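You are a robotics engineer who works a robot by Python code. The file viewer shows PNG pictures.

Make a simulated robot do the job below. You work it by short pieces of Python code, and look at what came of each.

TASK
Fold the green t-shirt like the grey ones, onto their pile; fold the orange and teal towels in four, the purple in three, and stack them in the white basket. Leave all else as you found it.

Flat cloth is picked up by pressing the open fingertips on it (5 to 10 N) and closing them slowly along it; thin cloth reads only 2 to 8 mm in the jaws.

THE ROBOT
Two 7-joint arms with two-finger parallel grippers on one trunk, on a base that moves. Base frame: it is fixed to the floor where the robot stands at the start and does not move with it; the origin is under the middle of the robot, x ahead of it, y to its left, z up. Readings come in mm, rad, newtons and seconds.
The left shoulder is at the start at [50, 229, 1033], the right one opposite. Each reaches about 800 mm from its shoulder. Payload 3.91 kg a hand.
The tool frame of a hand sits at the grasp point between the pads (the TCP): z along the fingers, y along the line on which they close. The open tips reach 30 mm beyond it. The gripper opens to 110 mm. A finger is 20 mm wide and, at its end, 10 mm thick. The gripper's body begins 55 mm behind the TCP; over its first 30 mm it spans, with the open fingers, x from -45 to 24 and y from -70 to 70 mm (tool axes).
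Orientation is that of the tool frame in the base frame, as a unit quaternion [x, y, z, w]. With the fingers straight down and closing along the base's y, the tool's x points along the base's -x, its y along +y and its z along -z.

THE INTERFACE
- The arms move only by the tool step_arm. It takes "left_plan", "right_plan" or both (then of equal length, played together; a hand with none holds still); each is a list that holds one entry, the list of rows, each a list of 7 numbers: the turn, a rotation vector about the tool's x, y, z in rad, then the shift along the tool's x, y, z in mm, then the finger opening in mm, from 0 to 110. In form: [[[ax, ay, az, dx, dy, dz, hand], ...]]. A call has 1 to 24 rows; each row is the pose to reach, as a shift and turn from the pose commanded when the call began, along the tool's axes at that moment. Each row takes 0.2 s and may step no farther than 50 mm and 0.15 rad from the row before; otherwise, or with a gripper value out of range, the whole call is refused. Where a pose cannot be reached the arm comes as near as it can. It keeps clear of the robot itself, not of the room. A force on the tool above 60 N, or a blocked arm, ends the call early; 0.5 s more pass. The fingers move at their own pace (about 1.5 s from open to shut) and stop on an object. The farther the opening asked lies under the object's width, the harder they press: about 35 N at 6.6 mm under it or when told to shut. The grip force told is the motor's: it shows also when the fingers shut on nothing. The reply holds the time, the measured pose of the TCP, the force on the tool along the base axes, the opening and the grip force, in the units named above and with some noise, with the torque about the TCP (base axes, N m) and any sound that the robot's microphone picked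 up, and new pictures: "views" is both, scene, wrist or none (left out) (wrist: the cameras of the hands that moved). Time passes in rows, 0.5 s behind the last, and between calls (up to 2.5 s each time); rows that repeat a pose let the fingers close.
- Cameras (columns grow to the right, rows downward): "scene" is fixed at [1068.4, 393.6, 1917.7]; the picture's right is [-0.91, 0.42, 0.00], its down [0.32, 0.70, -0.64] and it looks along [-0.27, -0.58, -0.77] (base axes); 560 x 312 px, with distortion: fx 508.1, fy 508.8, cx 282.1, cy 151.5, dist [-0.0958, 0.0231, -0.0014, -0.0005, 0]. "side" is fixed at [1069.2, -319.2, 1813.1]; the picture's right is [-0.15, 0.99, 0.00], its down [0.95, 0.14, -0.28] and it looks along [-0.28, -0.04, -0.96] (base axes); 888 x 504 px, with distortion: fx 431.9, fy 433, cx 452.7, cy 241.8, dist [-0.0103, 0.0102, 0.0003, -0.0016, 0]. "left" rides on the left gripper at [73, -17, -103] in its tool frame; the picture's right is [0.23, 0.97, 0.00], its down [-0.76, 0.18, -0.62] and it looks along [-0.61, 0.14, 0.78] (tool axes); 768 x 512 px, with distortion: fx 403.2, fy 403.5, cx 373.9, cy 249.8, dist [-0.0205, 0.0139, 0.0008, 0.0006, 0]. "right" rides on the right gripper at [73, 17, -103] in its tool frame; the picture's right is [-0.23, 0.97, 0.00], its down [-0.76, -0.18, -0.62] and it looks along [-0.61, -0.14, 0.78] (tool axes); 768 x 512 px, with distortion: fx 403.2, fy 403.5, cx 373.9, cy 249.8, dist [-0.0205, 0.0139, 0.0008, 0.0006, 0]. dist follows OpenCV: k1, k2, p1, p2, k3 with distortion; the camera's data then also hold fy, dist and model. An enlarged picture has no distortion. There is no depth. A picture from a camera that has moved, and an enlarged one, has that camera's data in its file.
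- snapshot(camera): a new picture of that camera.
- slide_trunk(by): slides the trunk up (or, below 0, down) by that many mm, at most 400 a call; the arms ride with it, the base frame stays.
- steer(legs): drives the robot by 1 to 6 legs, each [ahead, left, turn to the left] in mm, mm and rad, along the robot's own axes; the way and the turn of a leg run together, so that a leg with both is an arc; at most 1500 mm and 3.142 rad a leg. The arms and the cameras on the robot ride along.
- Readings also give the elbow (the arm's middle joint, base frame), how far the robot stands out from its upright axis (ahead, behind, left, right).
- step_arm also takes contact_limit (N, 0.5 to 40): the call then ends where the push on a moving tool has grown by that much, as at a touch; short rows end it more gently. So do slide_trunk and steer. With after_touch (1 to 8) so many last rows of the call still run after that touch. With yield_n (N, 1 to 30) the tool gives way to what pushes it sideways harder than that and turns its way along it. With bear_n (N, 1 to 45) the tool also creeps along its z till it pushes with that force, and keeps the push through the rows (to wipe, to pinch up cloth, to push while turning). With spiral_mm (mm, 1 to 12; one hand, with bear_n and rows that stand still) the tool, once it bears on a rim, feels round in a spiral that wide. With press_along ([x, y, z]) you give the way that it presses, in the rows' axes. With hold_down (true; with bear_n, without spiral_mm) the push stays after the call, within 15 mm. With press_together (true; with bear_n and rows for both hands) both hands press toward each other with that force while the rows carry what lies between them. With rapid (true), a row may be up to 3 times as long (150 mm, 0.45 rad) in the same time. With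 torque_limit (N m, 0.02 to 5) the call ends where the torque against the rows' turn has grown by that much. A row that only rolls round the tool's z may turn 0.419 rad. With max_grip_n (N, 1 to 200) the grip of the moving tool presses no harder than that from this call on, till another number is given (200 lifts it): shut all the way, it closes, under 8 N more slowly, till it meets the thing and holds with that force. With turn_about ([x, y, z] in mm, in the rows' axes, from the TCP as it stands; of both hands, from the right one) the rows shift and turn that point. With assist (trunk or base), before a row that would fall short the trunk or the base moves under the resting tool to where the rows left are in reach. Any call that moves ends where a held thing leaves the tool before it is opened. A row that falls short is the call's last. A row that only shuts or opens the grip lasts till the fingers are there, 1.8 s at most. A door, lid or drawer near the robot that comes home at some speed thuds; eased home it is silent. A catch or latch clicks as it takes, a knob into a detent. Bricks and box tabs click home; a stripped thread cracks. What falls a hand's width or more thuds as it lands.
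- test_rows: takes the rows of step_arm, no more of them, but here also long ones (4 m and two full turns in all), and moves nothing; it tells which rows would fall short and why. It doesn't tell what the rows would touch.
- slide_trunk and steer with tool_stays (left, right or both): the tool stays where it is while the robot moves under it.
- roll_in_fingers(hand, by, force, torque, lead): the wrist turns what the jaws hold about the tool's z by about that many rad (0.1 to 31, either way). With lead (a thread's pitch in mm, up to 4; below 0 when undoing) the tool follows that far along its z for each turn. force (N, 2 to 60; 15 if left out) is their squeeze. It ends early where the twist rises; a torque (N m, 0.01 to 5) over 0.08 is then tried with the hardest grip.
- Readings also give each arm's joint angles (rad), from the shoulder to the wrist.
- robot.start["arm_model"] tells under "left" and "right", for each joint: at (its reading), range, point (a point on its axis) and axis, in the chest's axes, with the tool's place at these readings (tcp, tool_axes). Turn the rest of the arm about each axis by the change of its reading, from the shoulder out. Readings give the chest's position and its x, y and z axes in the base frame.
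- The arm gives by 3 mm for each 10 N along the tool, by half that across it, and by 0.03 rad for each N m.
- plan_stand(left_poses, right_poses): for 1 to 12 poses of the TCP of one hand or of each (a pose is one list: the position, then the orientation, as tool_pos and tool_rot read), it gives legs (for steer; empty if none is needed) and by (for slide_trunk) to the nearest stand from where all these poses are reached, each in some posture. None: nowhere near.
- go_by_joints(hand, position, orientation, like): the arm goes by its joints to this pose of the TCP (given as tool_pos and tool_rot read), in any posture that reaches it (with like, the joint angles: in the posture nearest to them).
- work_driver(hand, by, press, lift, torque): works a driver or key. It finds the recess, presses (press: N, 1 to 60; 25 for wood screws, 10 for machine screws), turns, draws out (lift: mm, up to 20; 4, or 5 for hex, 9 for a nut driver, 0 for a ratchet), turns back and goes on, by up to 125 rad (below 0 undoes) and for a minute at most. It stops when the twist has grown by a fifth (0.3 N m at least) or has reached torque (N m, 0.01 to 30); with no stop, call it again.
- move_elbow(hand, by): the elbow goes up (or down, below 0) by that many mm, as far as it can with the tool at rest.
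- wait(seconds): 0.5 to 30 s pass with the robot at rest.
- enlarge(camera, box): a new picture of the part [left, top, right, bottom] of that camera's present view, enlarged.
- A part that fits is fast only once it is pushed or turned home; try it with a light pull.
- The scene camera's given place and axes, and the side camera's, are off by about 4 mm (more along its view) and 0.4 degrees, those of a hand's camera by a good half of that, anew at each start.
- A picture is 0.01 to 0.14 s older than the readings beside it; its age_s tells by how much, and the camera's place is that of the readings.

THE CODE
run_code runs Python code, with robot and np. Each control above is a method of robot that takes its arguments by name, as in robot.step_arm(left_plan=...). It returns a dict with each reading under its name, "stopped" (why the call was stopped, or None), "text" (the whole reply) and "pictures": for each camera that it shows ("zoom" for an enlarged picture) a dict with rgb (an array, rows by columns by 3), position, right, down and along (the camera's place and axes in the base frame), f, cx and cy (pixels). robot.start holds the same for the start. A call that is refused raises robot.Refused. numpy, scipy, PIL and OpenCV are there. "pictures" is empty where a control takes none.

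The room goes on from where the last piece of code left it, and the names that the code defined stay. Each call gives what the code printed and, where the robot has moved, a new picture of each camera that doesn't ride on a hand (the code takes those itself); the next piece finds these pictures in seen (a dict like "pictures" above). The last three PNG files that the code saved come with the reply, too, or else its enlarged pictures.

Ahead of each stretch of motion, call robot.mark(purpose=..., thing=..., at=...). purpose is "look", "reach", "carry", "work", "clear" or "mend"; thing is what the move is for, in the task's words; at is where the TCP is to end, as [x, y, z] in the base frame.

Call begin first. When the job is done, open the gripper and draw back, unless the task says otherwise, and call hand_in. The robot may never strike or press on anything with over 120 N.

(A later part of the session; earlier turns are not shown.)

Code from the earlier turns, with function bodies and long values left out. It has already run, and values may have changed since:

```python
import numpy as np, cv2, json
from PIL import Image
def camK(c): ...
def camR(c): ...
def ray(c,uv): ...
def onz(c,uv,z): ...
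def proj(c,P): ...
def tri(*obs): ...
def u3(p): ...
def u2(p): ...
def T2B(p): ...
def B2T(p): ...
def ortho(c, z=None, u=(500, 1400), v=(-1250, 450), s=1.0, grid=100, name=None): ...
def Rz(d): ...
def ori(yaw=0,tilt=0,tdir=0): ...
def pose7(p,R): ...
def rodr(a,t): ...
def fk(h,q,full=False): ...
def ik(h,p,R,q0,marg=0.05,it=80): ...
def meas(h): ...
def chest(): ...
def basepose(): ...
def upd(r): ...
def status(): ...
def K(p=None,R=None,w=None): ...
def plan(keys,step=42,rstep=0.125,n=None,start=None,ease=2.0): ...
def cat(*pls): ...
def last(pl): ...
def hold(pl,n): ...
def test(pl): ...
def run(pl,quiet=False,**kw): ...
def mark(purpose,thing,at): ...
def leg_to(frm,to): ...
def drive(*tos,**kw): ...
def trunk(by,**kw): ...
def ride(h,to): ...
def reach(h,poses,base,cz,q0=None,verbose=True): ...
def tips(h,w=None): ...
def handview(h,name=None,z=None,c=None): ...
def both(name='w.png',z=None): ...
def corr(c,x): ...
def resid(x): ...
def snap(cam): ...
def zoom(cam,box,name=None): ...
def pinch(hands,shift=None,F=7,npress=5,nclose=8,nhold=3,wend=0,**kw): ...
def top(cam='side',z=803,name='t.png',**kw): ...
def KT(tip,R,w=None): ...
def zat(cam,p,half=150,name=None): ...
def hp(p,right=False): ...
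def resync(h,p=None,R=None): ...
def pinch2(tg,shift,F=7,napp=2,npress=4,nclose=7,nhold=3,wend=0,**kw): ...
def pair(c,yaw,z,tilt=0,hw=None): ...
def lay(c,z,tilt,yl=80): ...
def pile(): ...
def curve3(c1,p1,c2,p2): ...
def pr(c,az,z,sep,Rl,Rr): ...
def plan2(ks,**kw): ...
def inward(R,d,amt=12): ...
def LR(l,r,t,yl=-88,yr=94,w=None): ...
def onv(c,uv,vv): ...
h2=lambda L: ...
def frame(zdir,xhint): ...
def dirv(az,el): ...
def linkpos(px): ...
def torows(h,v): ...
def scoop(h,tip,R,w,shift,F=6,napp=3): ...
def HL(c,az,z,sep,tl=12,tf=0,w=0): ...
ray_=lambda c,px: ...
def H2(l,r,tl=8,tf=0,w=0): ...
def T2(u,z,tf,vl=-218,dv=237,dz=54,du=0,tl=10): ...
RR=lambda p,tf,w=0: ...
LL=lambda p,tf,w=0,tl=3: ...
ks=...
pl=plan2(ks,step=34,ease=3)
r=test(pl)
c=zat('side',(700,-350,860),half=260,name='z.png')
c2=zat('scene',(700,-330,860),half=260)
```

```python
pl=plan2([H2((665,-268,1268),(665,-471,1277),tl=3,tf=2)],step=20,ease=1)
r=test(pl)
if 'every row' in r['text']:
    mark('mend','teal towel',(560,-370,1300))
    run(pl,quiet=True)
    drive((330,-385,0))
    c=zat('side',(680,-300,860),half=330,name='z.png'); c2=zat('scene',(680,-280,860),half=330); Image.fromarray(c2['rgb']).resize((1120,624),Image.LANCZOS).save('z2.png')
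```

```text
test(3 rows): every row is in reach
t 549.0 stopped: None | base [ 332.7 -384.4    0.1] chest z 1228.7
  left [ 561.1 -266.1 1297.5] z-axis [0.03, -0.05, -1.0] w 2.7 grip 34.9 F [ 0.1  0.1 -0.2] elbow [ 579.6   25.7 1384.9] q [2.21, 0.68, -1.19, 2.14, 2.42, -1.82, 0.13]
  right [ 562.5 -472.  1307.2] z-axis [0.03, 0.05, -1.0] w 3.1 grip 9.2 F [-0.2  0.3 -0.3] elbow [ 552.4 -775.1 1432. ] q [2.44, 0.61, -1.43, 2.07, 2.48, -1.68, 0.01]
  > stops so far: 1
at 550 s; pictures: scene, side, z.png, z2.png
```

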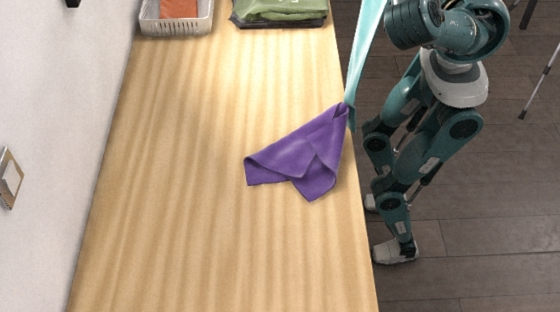

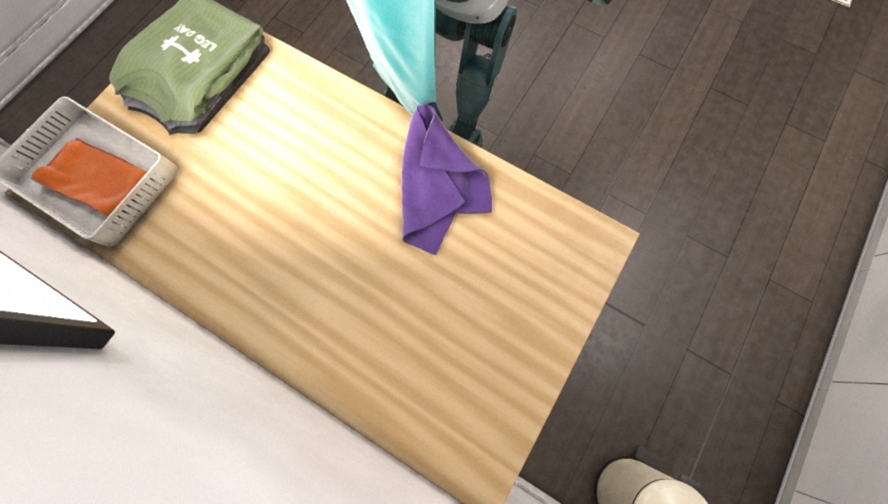

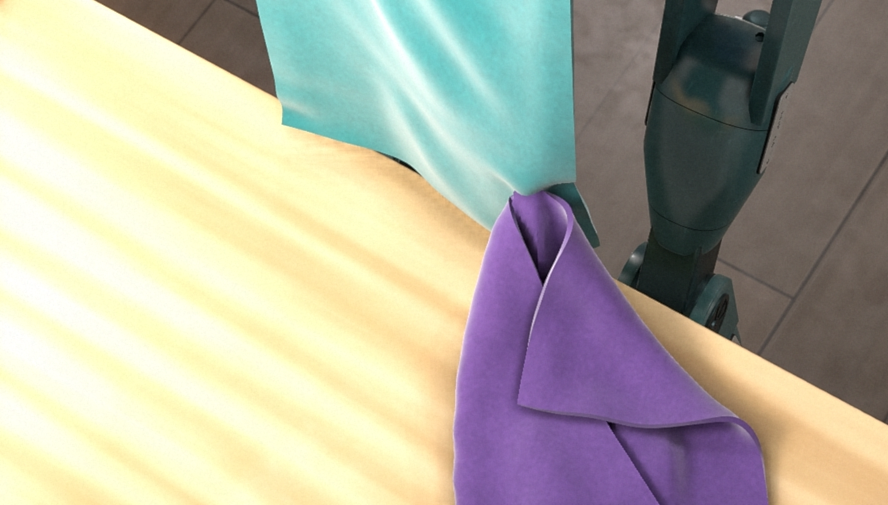

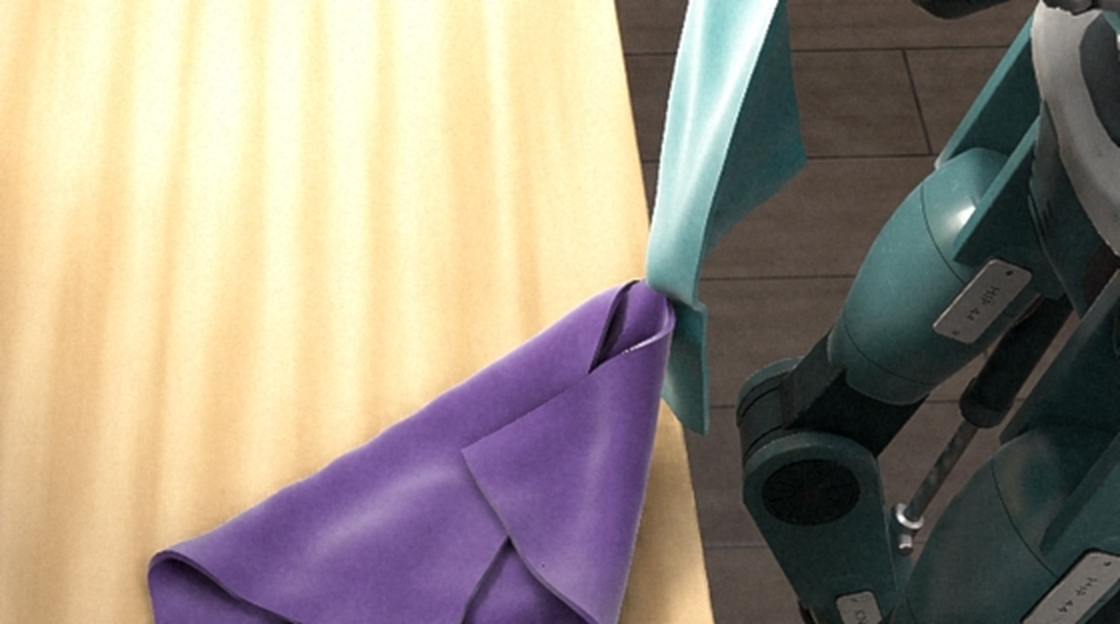

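```python
c=zat('side',(720,-230,840),half=380,name='z.png'); c2=zat('scene',(680,-280,860),half=330); Image.fromarray(c2['rgb']).resize((1120,624),Image.LANCZOS).save('z2.png')
```

```text
at 553 s; pictures: z.png, z2.png
```

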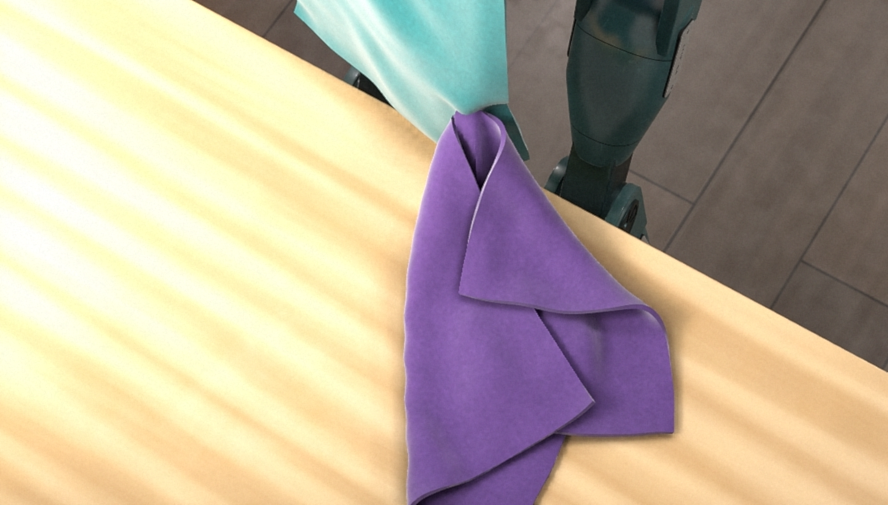

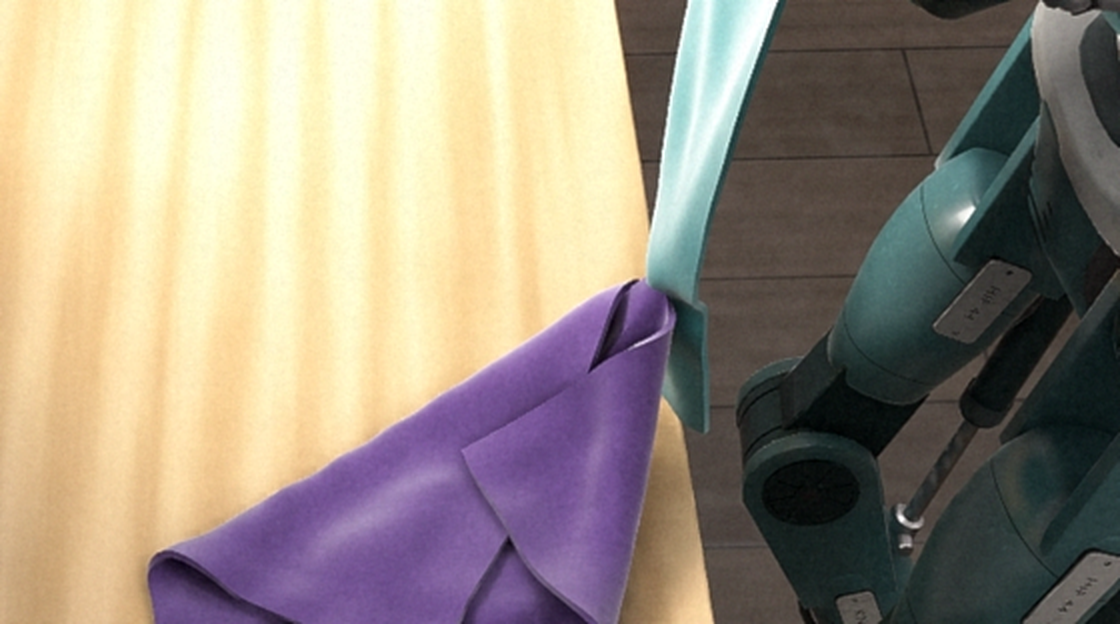

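```python
print('link',B2T(tri((c,(457,110)),(c2,(645/2,283/2)))[0]),'B',B2T(tri((c,(527,158)),(c2,(707/2,432/2)))[0]))
Bz=B2T(tri((c,(527,158)),(c2,(707/2,432/2)))[0])[2]
if Bz>808:
    mark('mend','teal towel',(665,-405,1300))
    drive((435,-420,0))
    c=zat('side',(720,-330,860),half=330,name='z.png'); c2=zat('scene',(700,-300,860),half=300); Image.fromarray(c2['rgb']).resize((1120,624),Image.LANCZOS).save('z2.png')
```

```text
link [ 630.6 -266.7  899.2] B [ 592.2 -226.   812.9]
t 554.7 stopped: None | base [ 434.7 -419.3    0.1] chest z 1228.6
  left [ 663.  -301.  1297.3] z-axis [0.03, -0.05, -1.0] w 2.7 grip 35.3 F [0.2 0.2 0. ] elbow [ 681.7   -8.7 1384.8] q [2.21, 0.68, -1.19, 2.14, 2.42, -1.82, 0.13]
  right [ 664.3 -506.9 1307.2] z-axis [0.03, 0.05, -1.0] w 3.1 grip 9.5 F [-0.1  0.1 -0.1] elbow [ 653.4 -810.1 1431.9] q [2.44, 0.61, -1.43, 2.07, 2.48, -1.68, 0.01]
  > stops so far: 1
at 555 s; pictures: scene, side, z.png, z2.png
```

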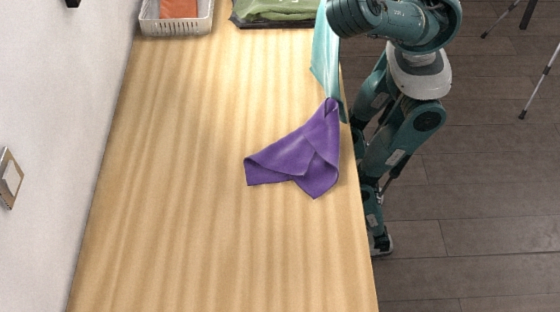

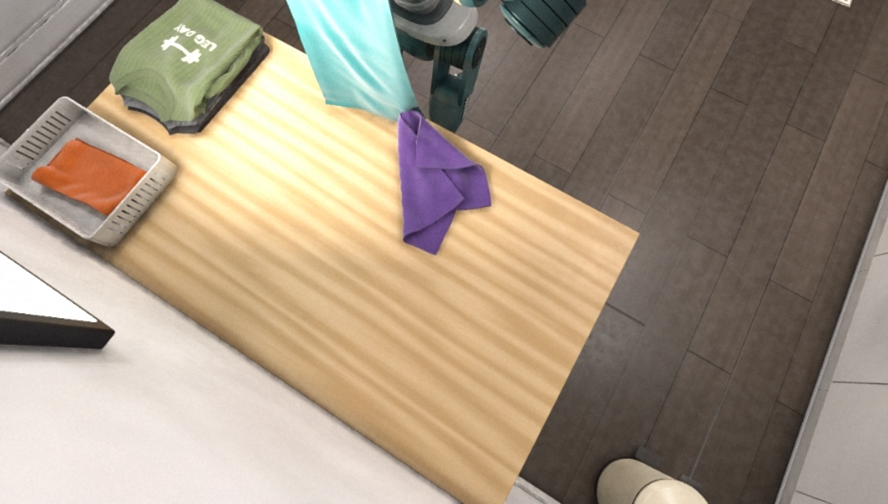

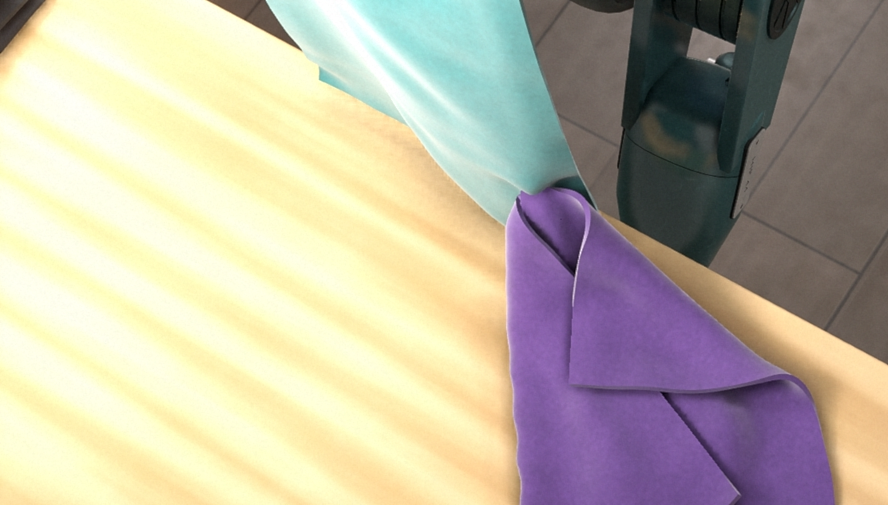

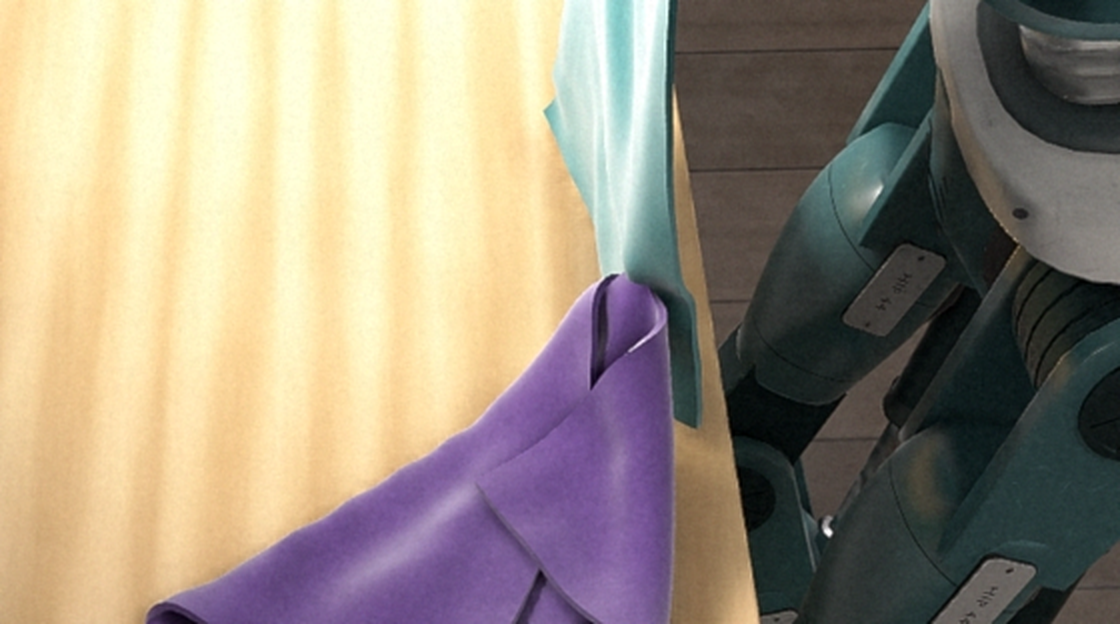

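```python
ks=[H2((700,-302,1232),(702,-505,1240),tl=3,tf=2),H2((795,-300,1130),(800,-503,1137),tl=3,tf=2),H2((925,-297,1000),(932,-500,1005),tl=3,tf=6),H2((1025,-295,900),(1035,-498,902),tl=3,tf=12),H2((1072,-294,866),(1082,-497,866),tl=3,tf=16)]
pl=plan2(ks,step=34,ease=2.5)
r=test(pl)
if 'every row' in r['text']:
    mark('mend','teal towel',(1068,-396,895))
    run(pl,max_grip_n=200)
    c=zat('side',(850,-330,820),half=420,name='z.png'); c2=zat('scene',(830,-330,820),half=380); Image.fromarray(c2['rgb']).resize((1120,624),Image.LANCZOS).save('z2.png')
    a=ortho(c,z=806,u=(590,1130),v=(-620,-120),s=1.5,grid=50); b=ortho(c2,z=806,u=(590,1130),v=(-620,-120),s=1.5,grid=50); Image.fromarray(np.hstack([a,b])).save('t.png')
```

```text
test(20 rows): every row is in reach
t 562.2 stopped: None | base [ 434.  -419.2    0.1] chest z 1225.8
  left [1059.9 -292.3  892.5] z-axis [0.26, -0.05, -0.96] w 2.7 grip 35.1 F [-0.1  0.1 -0.1] elbow [ 776.4 -111.2 1157. ] q [1.35, 0.32, -1.68, 1.0, 1.34, -1.06, -0.82]
  right [1071.1 -495.2  892.9] z-axis [0.27, 0.05, -0.96] w 3.1 grip 9.9 F [-0.8  0.   0.1] elbow [ 791.  -669.4 1177.9] q [1.44, 0.13, -1.92, 0.83, 1.57, -0.97, -0.82]
  > left joints allow a turn about the tool's z of: [2.094, -3.84]
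  > right joints allow a turn about the tool's z of: [3.84, -2.094]
  > stops so far: 1
at 562 s; pictures: scene, side, z.png, z2.png, t.png
```

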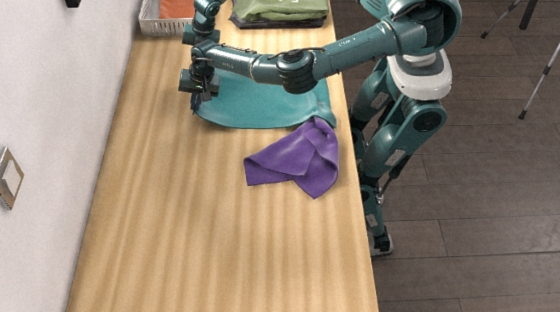

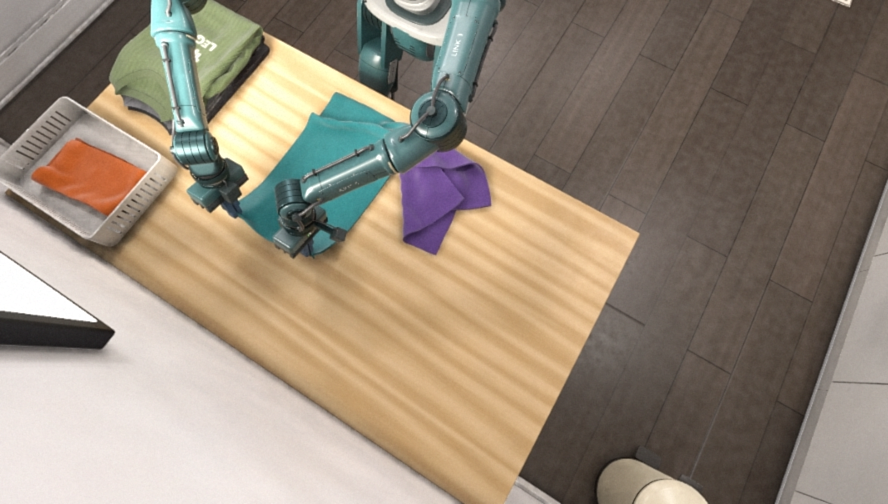

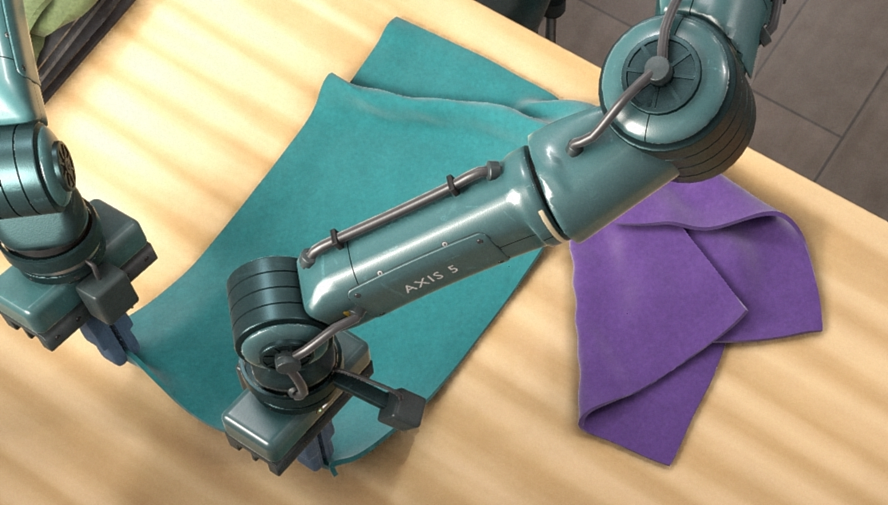

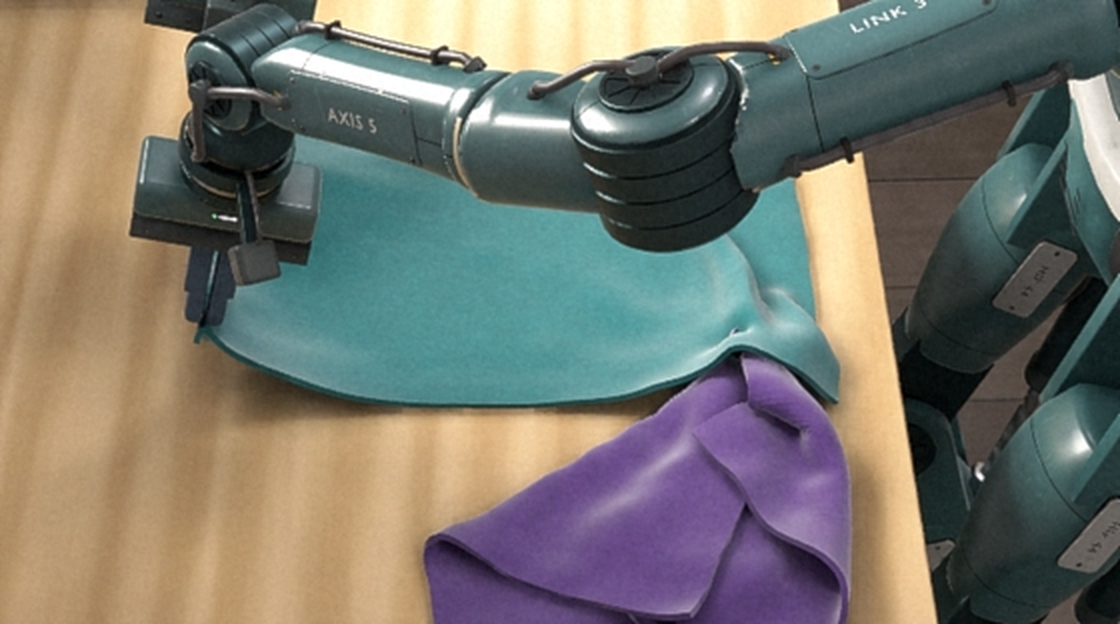

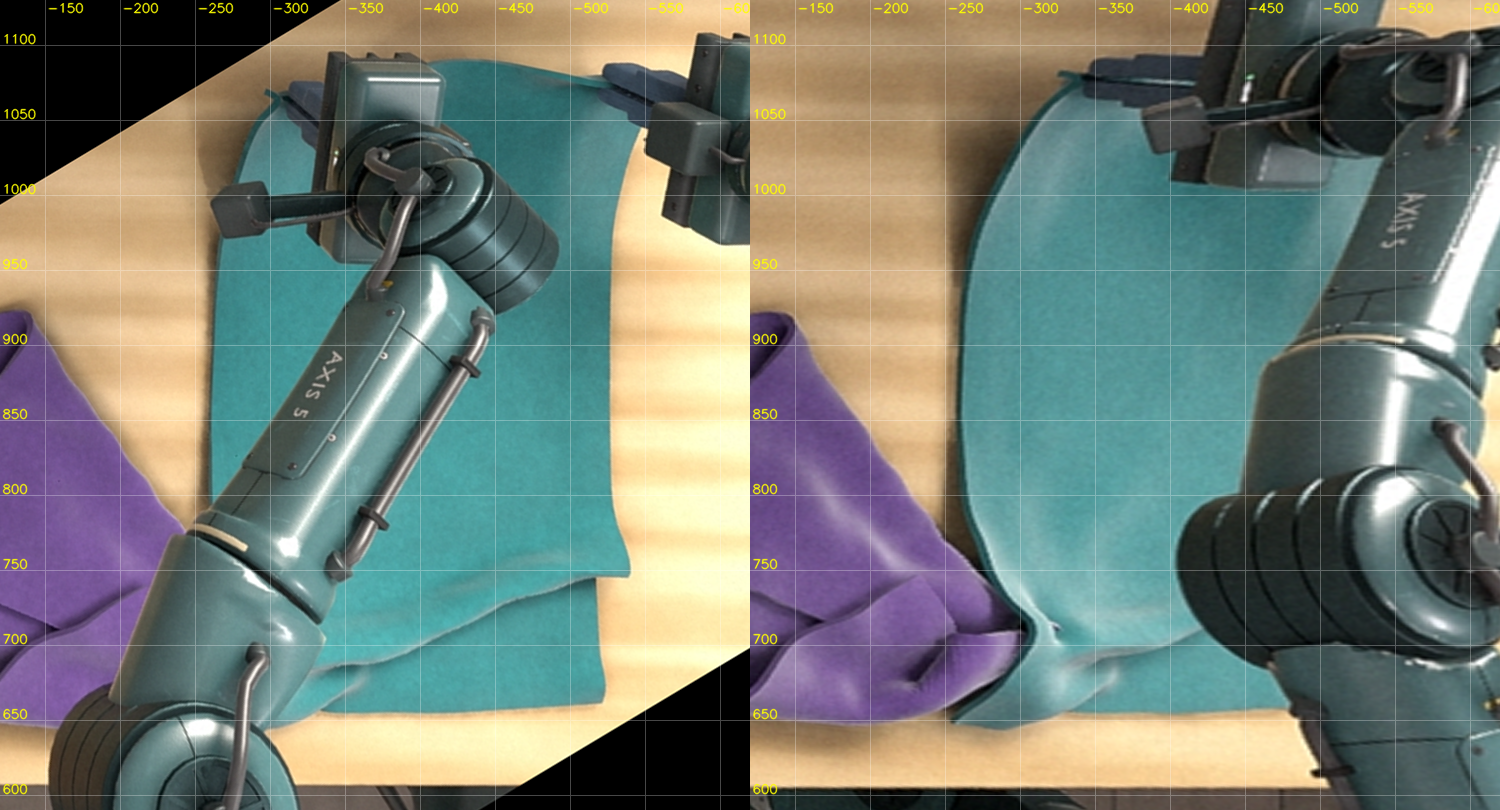

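```python
ks=[H2((1118,-292,858),(1128,-496,858),tl=3,tf=25)]
pl=plan2(ks,step=12,ease=1.5)
r=test(pl)
def look_t(c0=(850,-330,820),u=(590,1150),v=(-620,-120),z=806,s=1.5):
    global c,c2
    c=zat('side',c0,half=440); c2=zat('scene',c0,half=400)
    a=ortho(c,z=z,u=u,v=v,s=s,grid=50); b=ortho(c2,z=z,u=u,v=v,s=s,grid=50); Image.fromarray(np.hstack([a,b])).save('t.png')
if 'every row' in r['text']:
    mark('mend','teal towel',(1110,-394,886))
    run(pl,max_grip_n=200)
    look_t()
```

```text
test(6 rows): every row is in reach
t 564.1 stopped: None | base [ 433.8 -419.3    0.1] chest z 1228.4
  left [1105.1 -290.8  884.9] z-axis [0.43, -0.05, -0.9] w 2.7 grip 34.3 F [ 0.   0.  -0.1] elbow [ 779.2 -133.9 1149. ] q [1.32, 0.24, -1.71, 0.83, 1.25, -0.88, -0.84]
  right [1115.1 -497.6  884.9] z-axis [0.42, 0.05, -0.91] w 3.1 grip 10.2 F [-0.8  0.4  0. ] elbow [ 787.2 -642.7 1160.1] q [1.37, 0.04, -1.91, 0.61, 1.5, -0.83, -0.88]
  > left joints allow a turn about the tool's z of: [2.094, -4.014]
  > right joints allow a turn about the tool's z of: [3.84, -2.094]
  > stops so far: 1
at 564 s; pictures: scene, side, t.png
```

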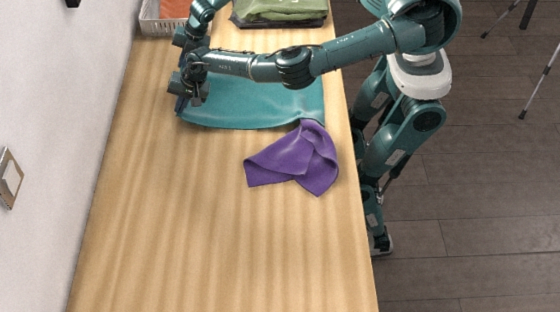

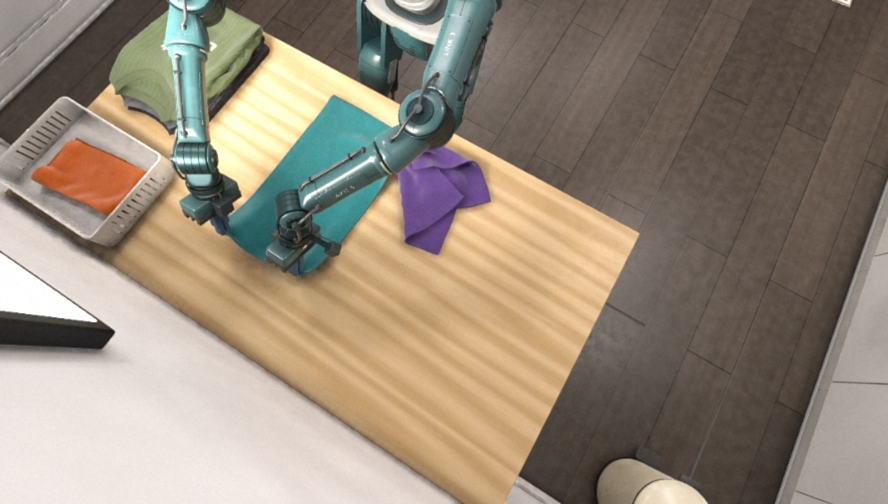

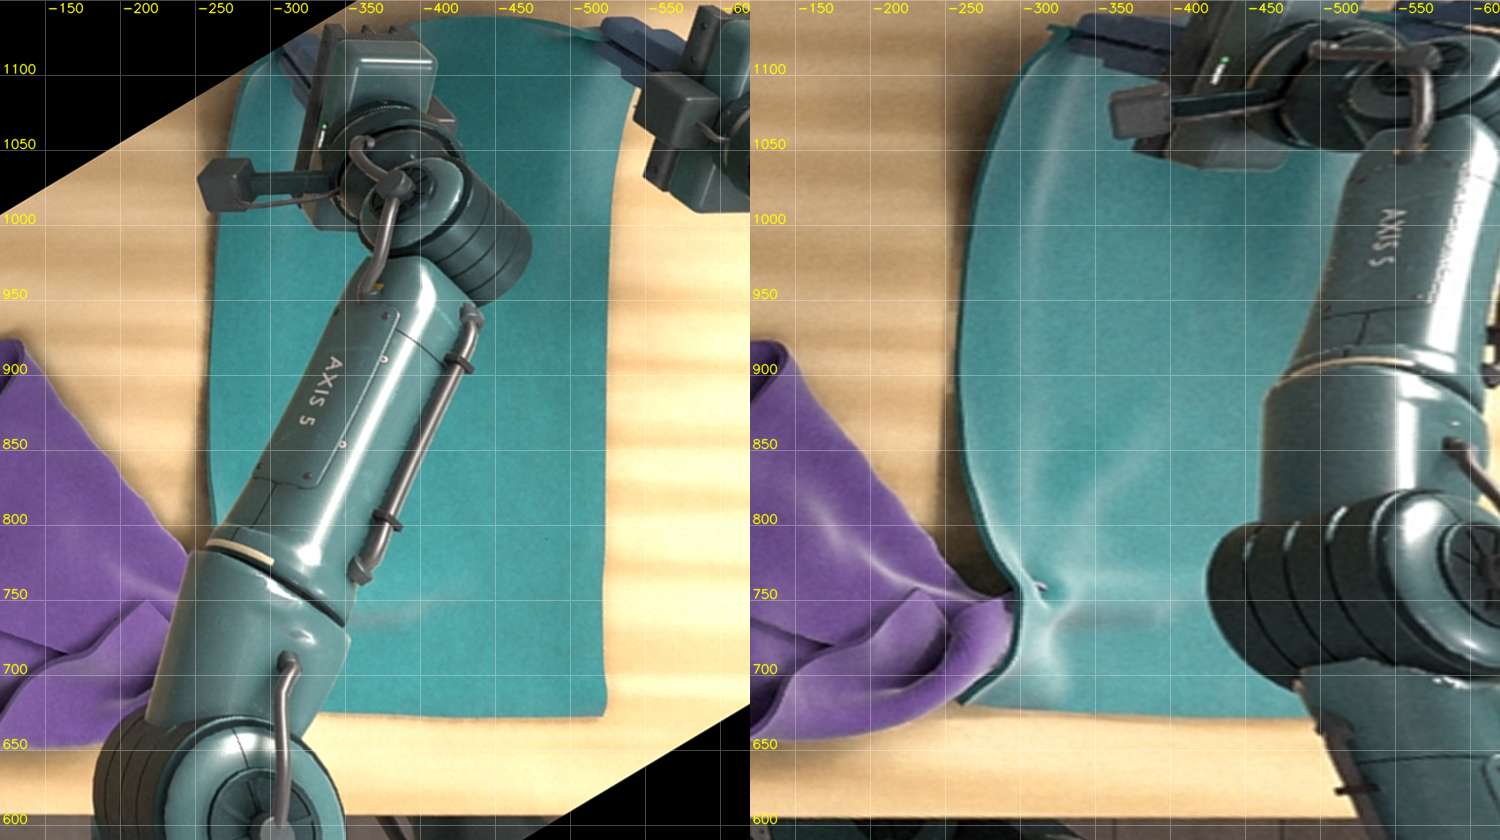

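```python
ks=[H2((1065,-291,884),(1070,-496,884),tl=3,tf=25),H2((920,-290,892),(915,-495,888),tl=3,tf=25),H2((790,-290,892),(778,-494,876),tl=3,tf=25),H2((728,-290,872),(714,-493,842),tl=3,tf=22)]
pl=plan2(ks,step=28,ease=2.5)
r=test(pl)
if 'every row' in r['text']:
    mark('work','teal towel',(710,-392,885))
    run(pl,max_grip_n=200)
    look_t(u=(600,1000),s=1.5); both('w.png')
```

```text
test(18 rows): every row is in reach
t 568.3 stopped: None | base [ 433.9 -419.5    0.1] chest z 1228.5
  left [ 717.  -288.2  898. ] z-axis [0.38, -0.05, -0.92] w 2.7 grip 35.2 F [ 0.4 -0.1  0. ] elbow [ 700.5   11.2 1135.1] q [1.2, 0.76, -1.96, 2.46, 0.49, -1.46, 0.28]
  right [ 702.9 -497.4  872. ] z-axis [0.37, 0.05, -0.93] w 3.1 grip 9.5 F [ 0.1 -0.2  0.5] elbow [ 774.4 -743.5 1170.8] q [1.42, 0.36, -2.25, 2.35, 0.57, -1.38, 0.69]
  > left joints allow a turn about the tool's z of: [3.84, -4.014]
  > right joints allow a turn about the tool's z of: [3.665, -4.189]
  > stops so far: 1
at 568 s; pictures: scene, side, t.png, w.png
```

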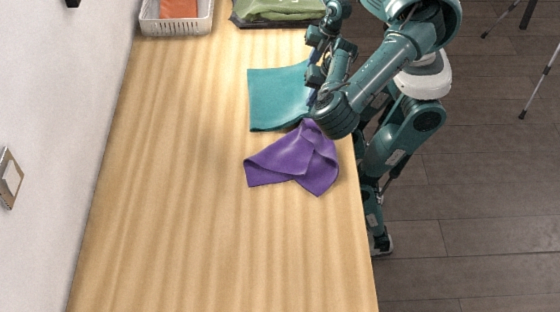

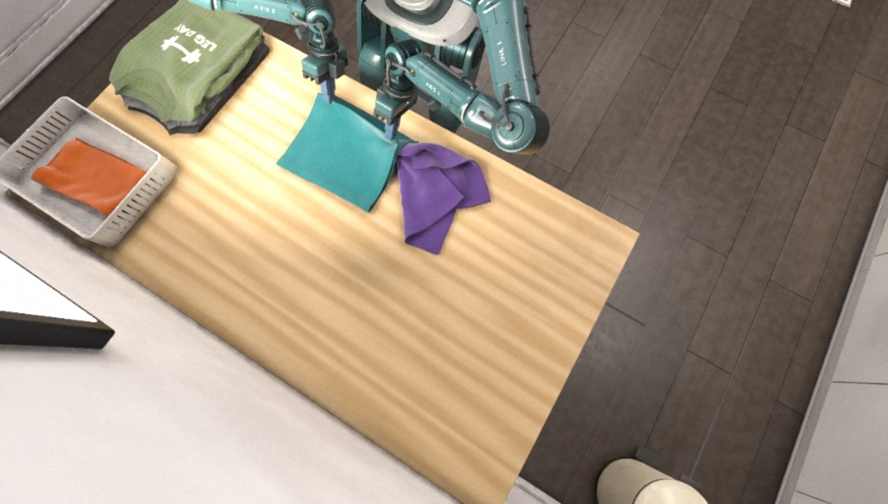

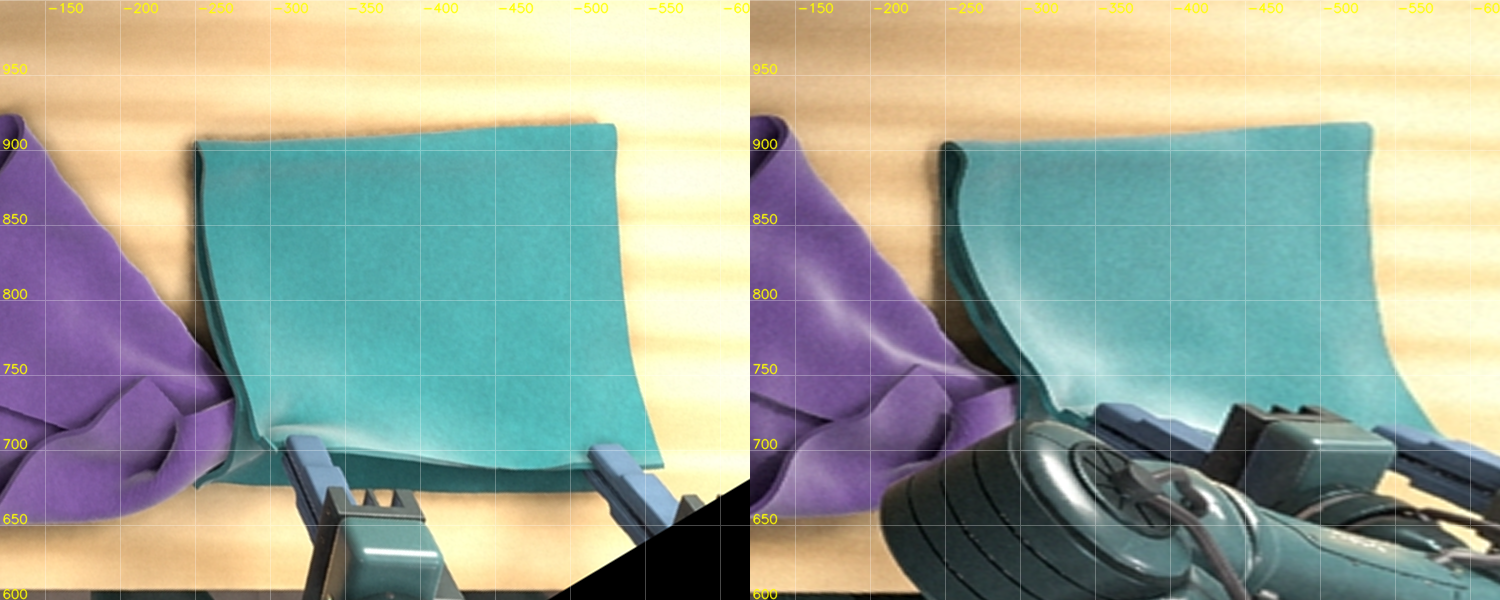

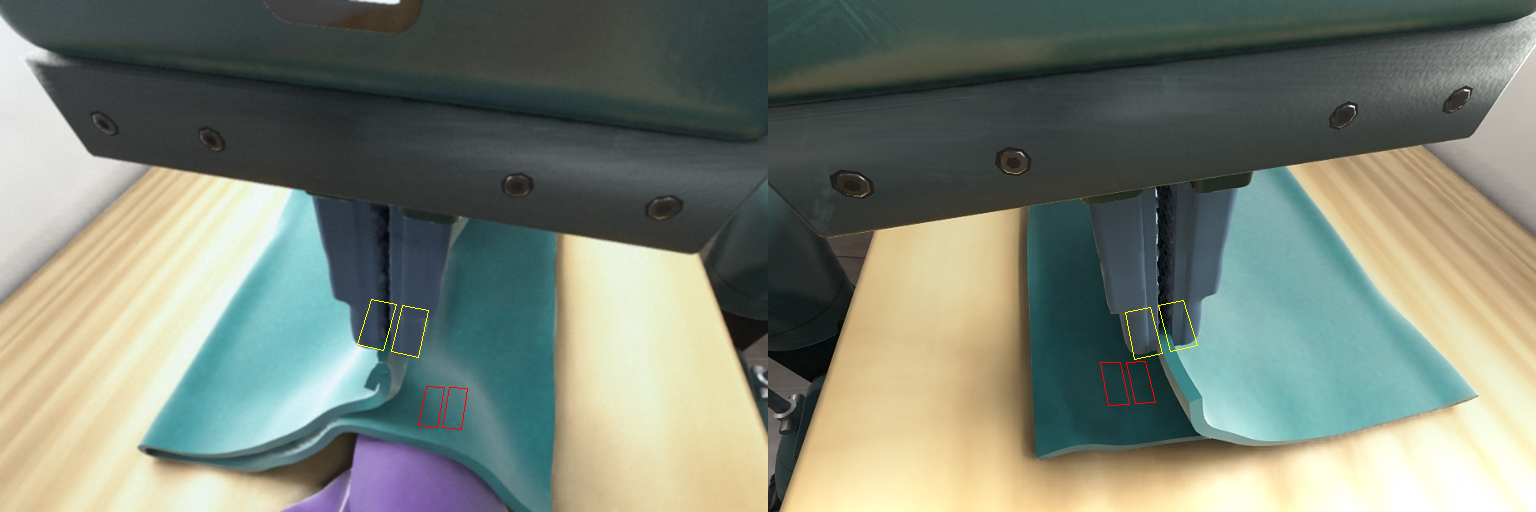

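```python
a=((721,-279,853),(708,-483,821))
p1=plan2([H2(*a,tl=3,tf=22)],step=12,ease=1)
p2=plan2([H2(*a,tl=3,tf=22,w=26)],n=3,start=last(p1),ease=0.5)
p3=plan2([H2((700,-282,858),(688,-484,828),tl=3,tf=18,w=30),H2((682,-300,872),(676,-490,852),tl=5,tf=12,w=42),H2((690,-326,862),(690,-497,848),tl=8,tf=7,w=54)],step=18,start=last(p2))
pl=cat(p1,p2,p3)
r=test(pl)
if 'every row' in r['text']:
    mark('work','teal towel',(703,-380,865))
    run(pl)
    look_t(u=(600,1000),s=1.5); both('w.png')
```

```text
test(14 rows): every row is in reach
t 572.6 stopped: None | base [ 434.1 -419.5    0.1] chest z 1229.7
  left [ 686.4 -321.6  889.8] z-axis [0.13, -0.14, -0.98] w 52.4 grip 0.1 F [0.1 0.3 0.2] elbow [ 710.7   -3.  1130. ] q [1.18, 0.71, -1.89, 2.4, 0.78, -1.32, 0.24]
  right [ 687.  -501.5  877.2] z-axis [0.12, 0.14, -0.98] w 55.1 grip 0.0 F [-0.2  0.1  0.3] elbow [ 761.6 -783.4 1189. ] q [1.47, 0.5, -2.2, 2.35, 0.8, -1.11, 0.49]
  > left joints allow a turn about the tool's z of: [3.84, -3.84]
  > right joints allow a turn about the tool's z of: [3.84, -3.84]
  > stops so far: 1
at 573 s; pictures: scene, side, t.png, w.png
```

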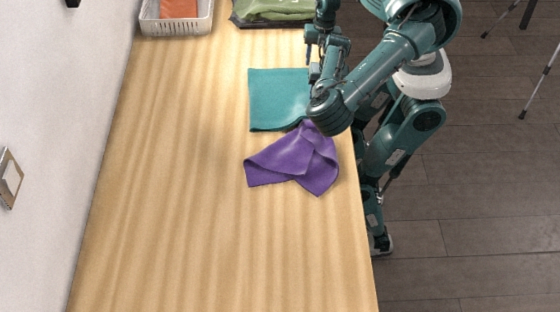

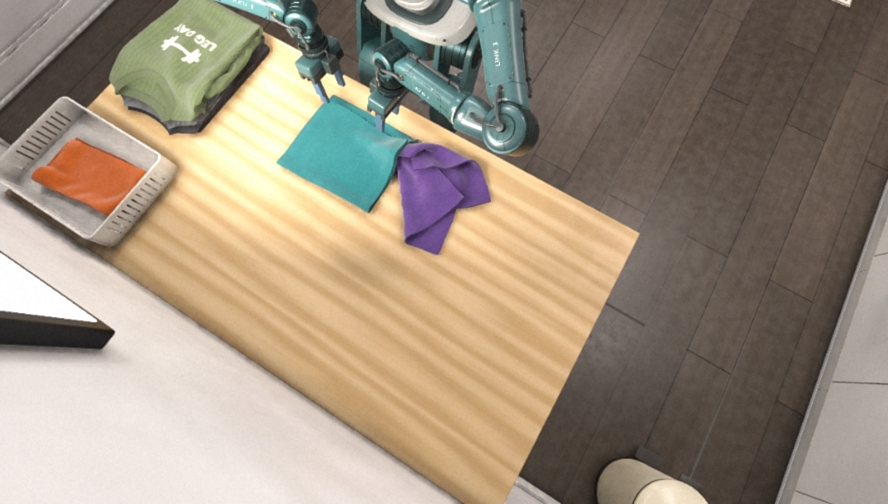

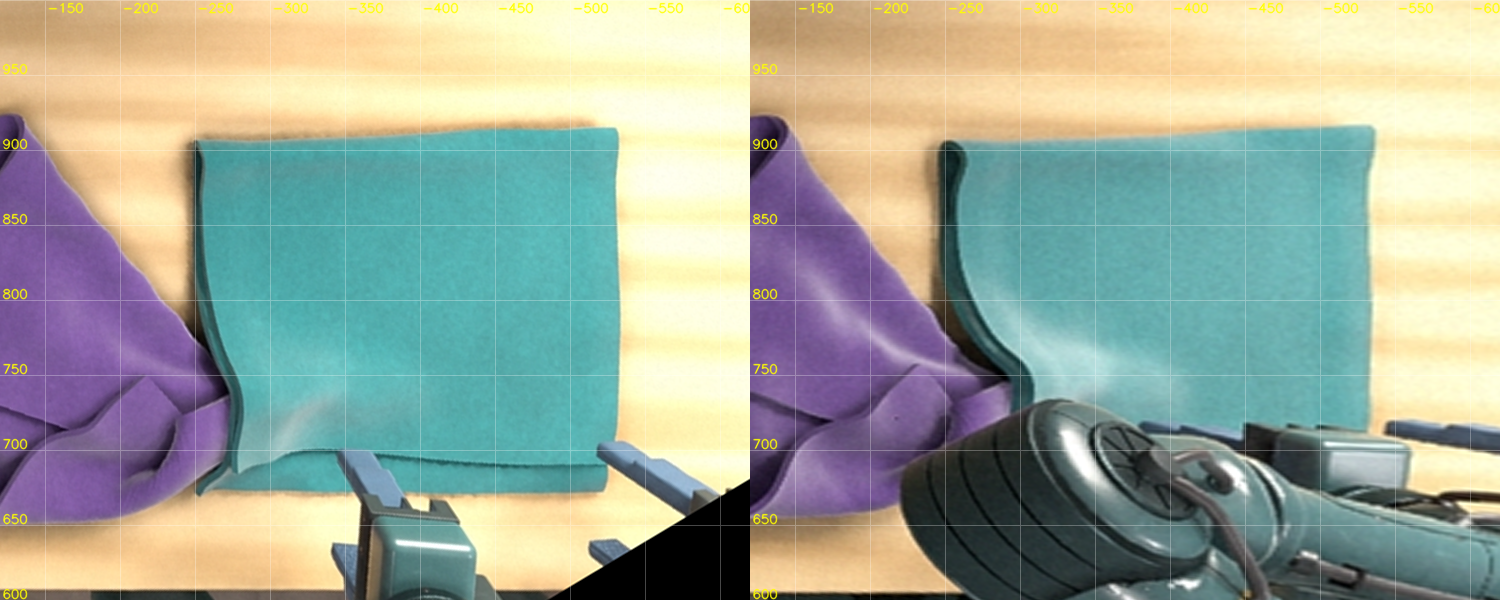

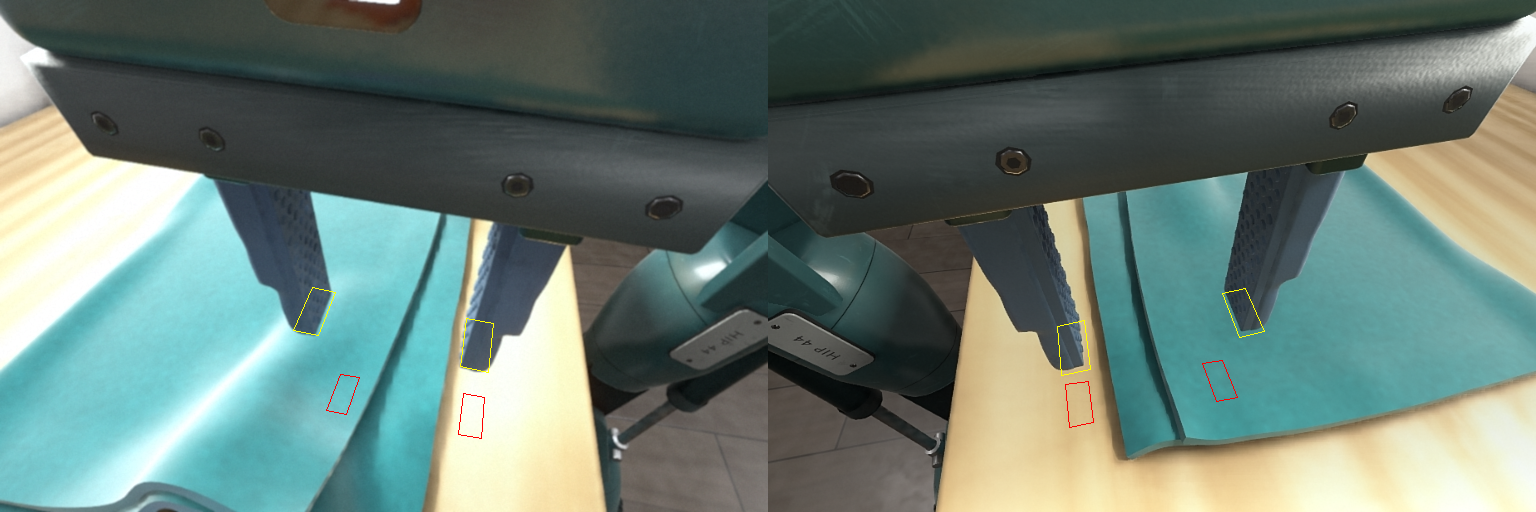

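```python
l,r_=H2((696,-324,830),(690,-495,826),tl=7,tf=7,w=54)
l=(l[0],l[1],60); r_=(r_[0],r_[1],52)
p1=plan2([(l,r_)],step=16,ease=1)
mark('reach','teal towel',(706,-410,836))
run(p1,quiet=True)
pl={'left':scoop('left',(696,-324,809),l[1],60,(17,0,0),napp=2),'right':scoop('right',(690,-495,808),r_[1],52,(15,0,0),napp=2)}
r=run(pl,bear_n=6,max_grip_n=200)
both('w.png')
c=zat('side',(760,-400,810),half=240,name='z.png')
```

```text
t 576.7 stopped: None | base [ 433.5 -419.2    0.1] chest z 1229.4
  left [ 709.4 -322.1  835.1] z-axis [0.13, -0.13, -0.98] w 7.8 grip 32.7 F [-1.6 -1.9  5.6] elbow [ 706.3  -10.5 1109. ] q [1.1, 0.68, -1.92, 2.21, 0.72, -1.21, 0.17]
  right [ 700.6 -498.   835.3] z-axis [0.12, 0.13, -0.98] w 7.7 grip 22.7 F [-2.4  1.5  6.6] elbow [ 760.9 -774.1 1164.1] q [1.38, 0.47, -2.23, 2.21, 0.76, -1.05, 0.44]
  > left joints allow a turn about the tool's z of: [3.665, -4.014]
  > right joints allow a turn about the tool's z of: [3.84, -3.84]
  > stops so far: 1
at 577 s; pictures: scene, side, w.png, z.png
```

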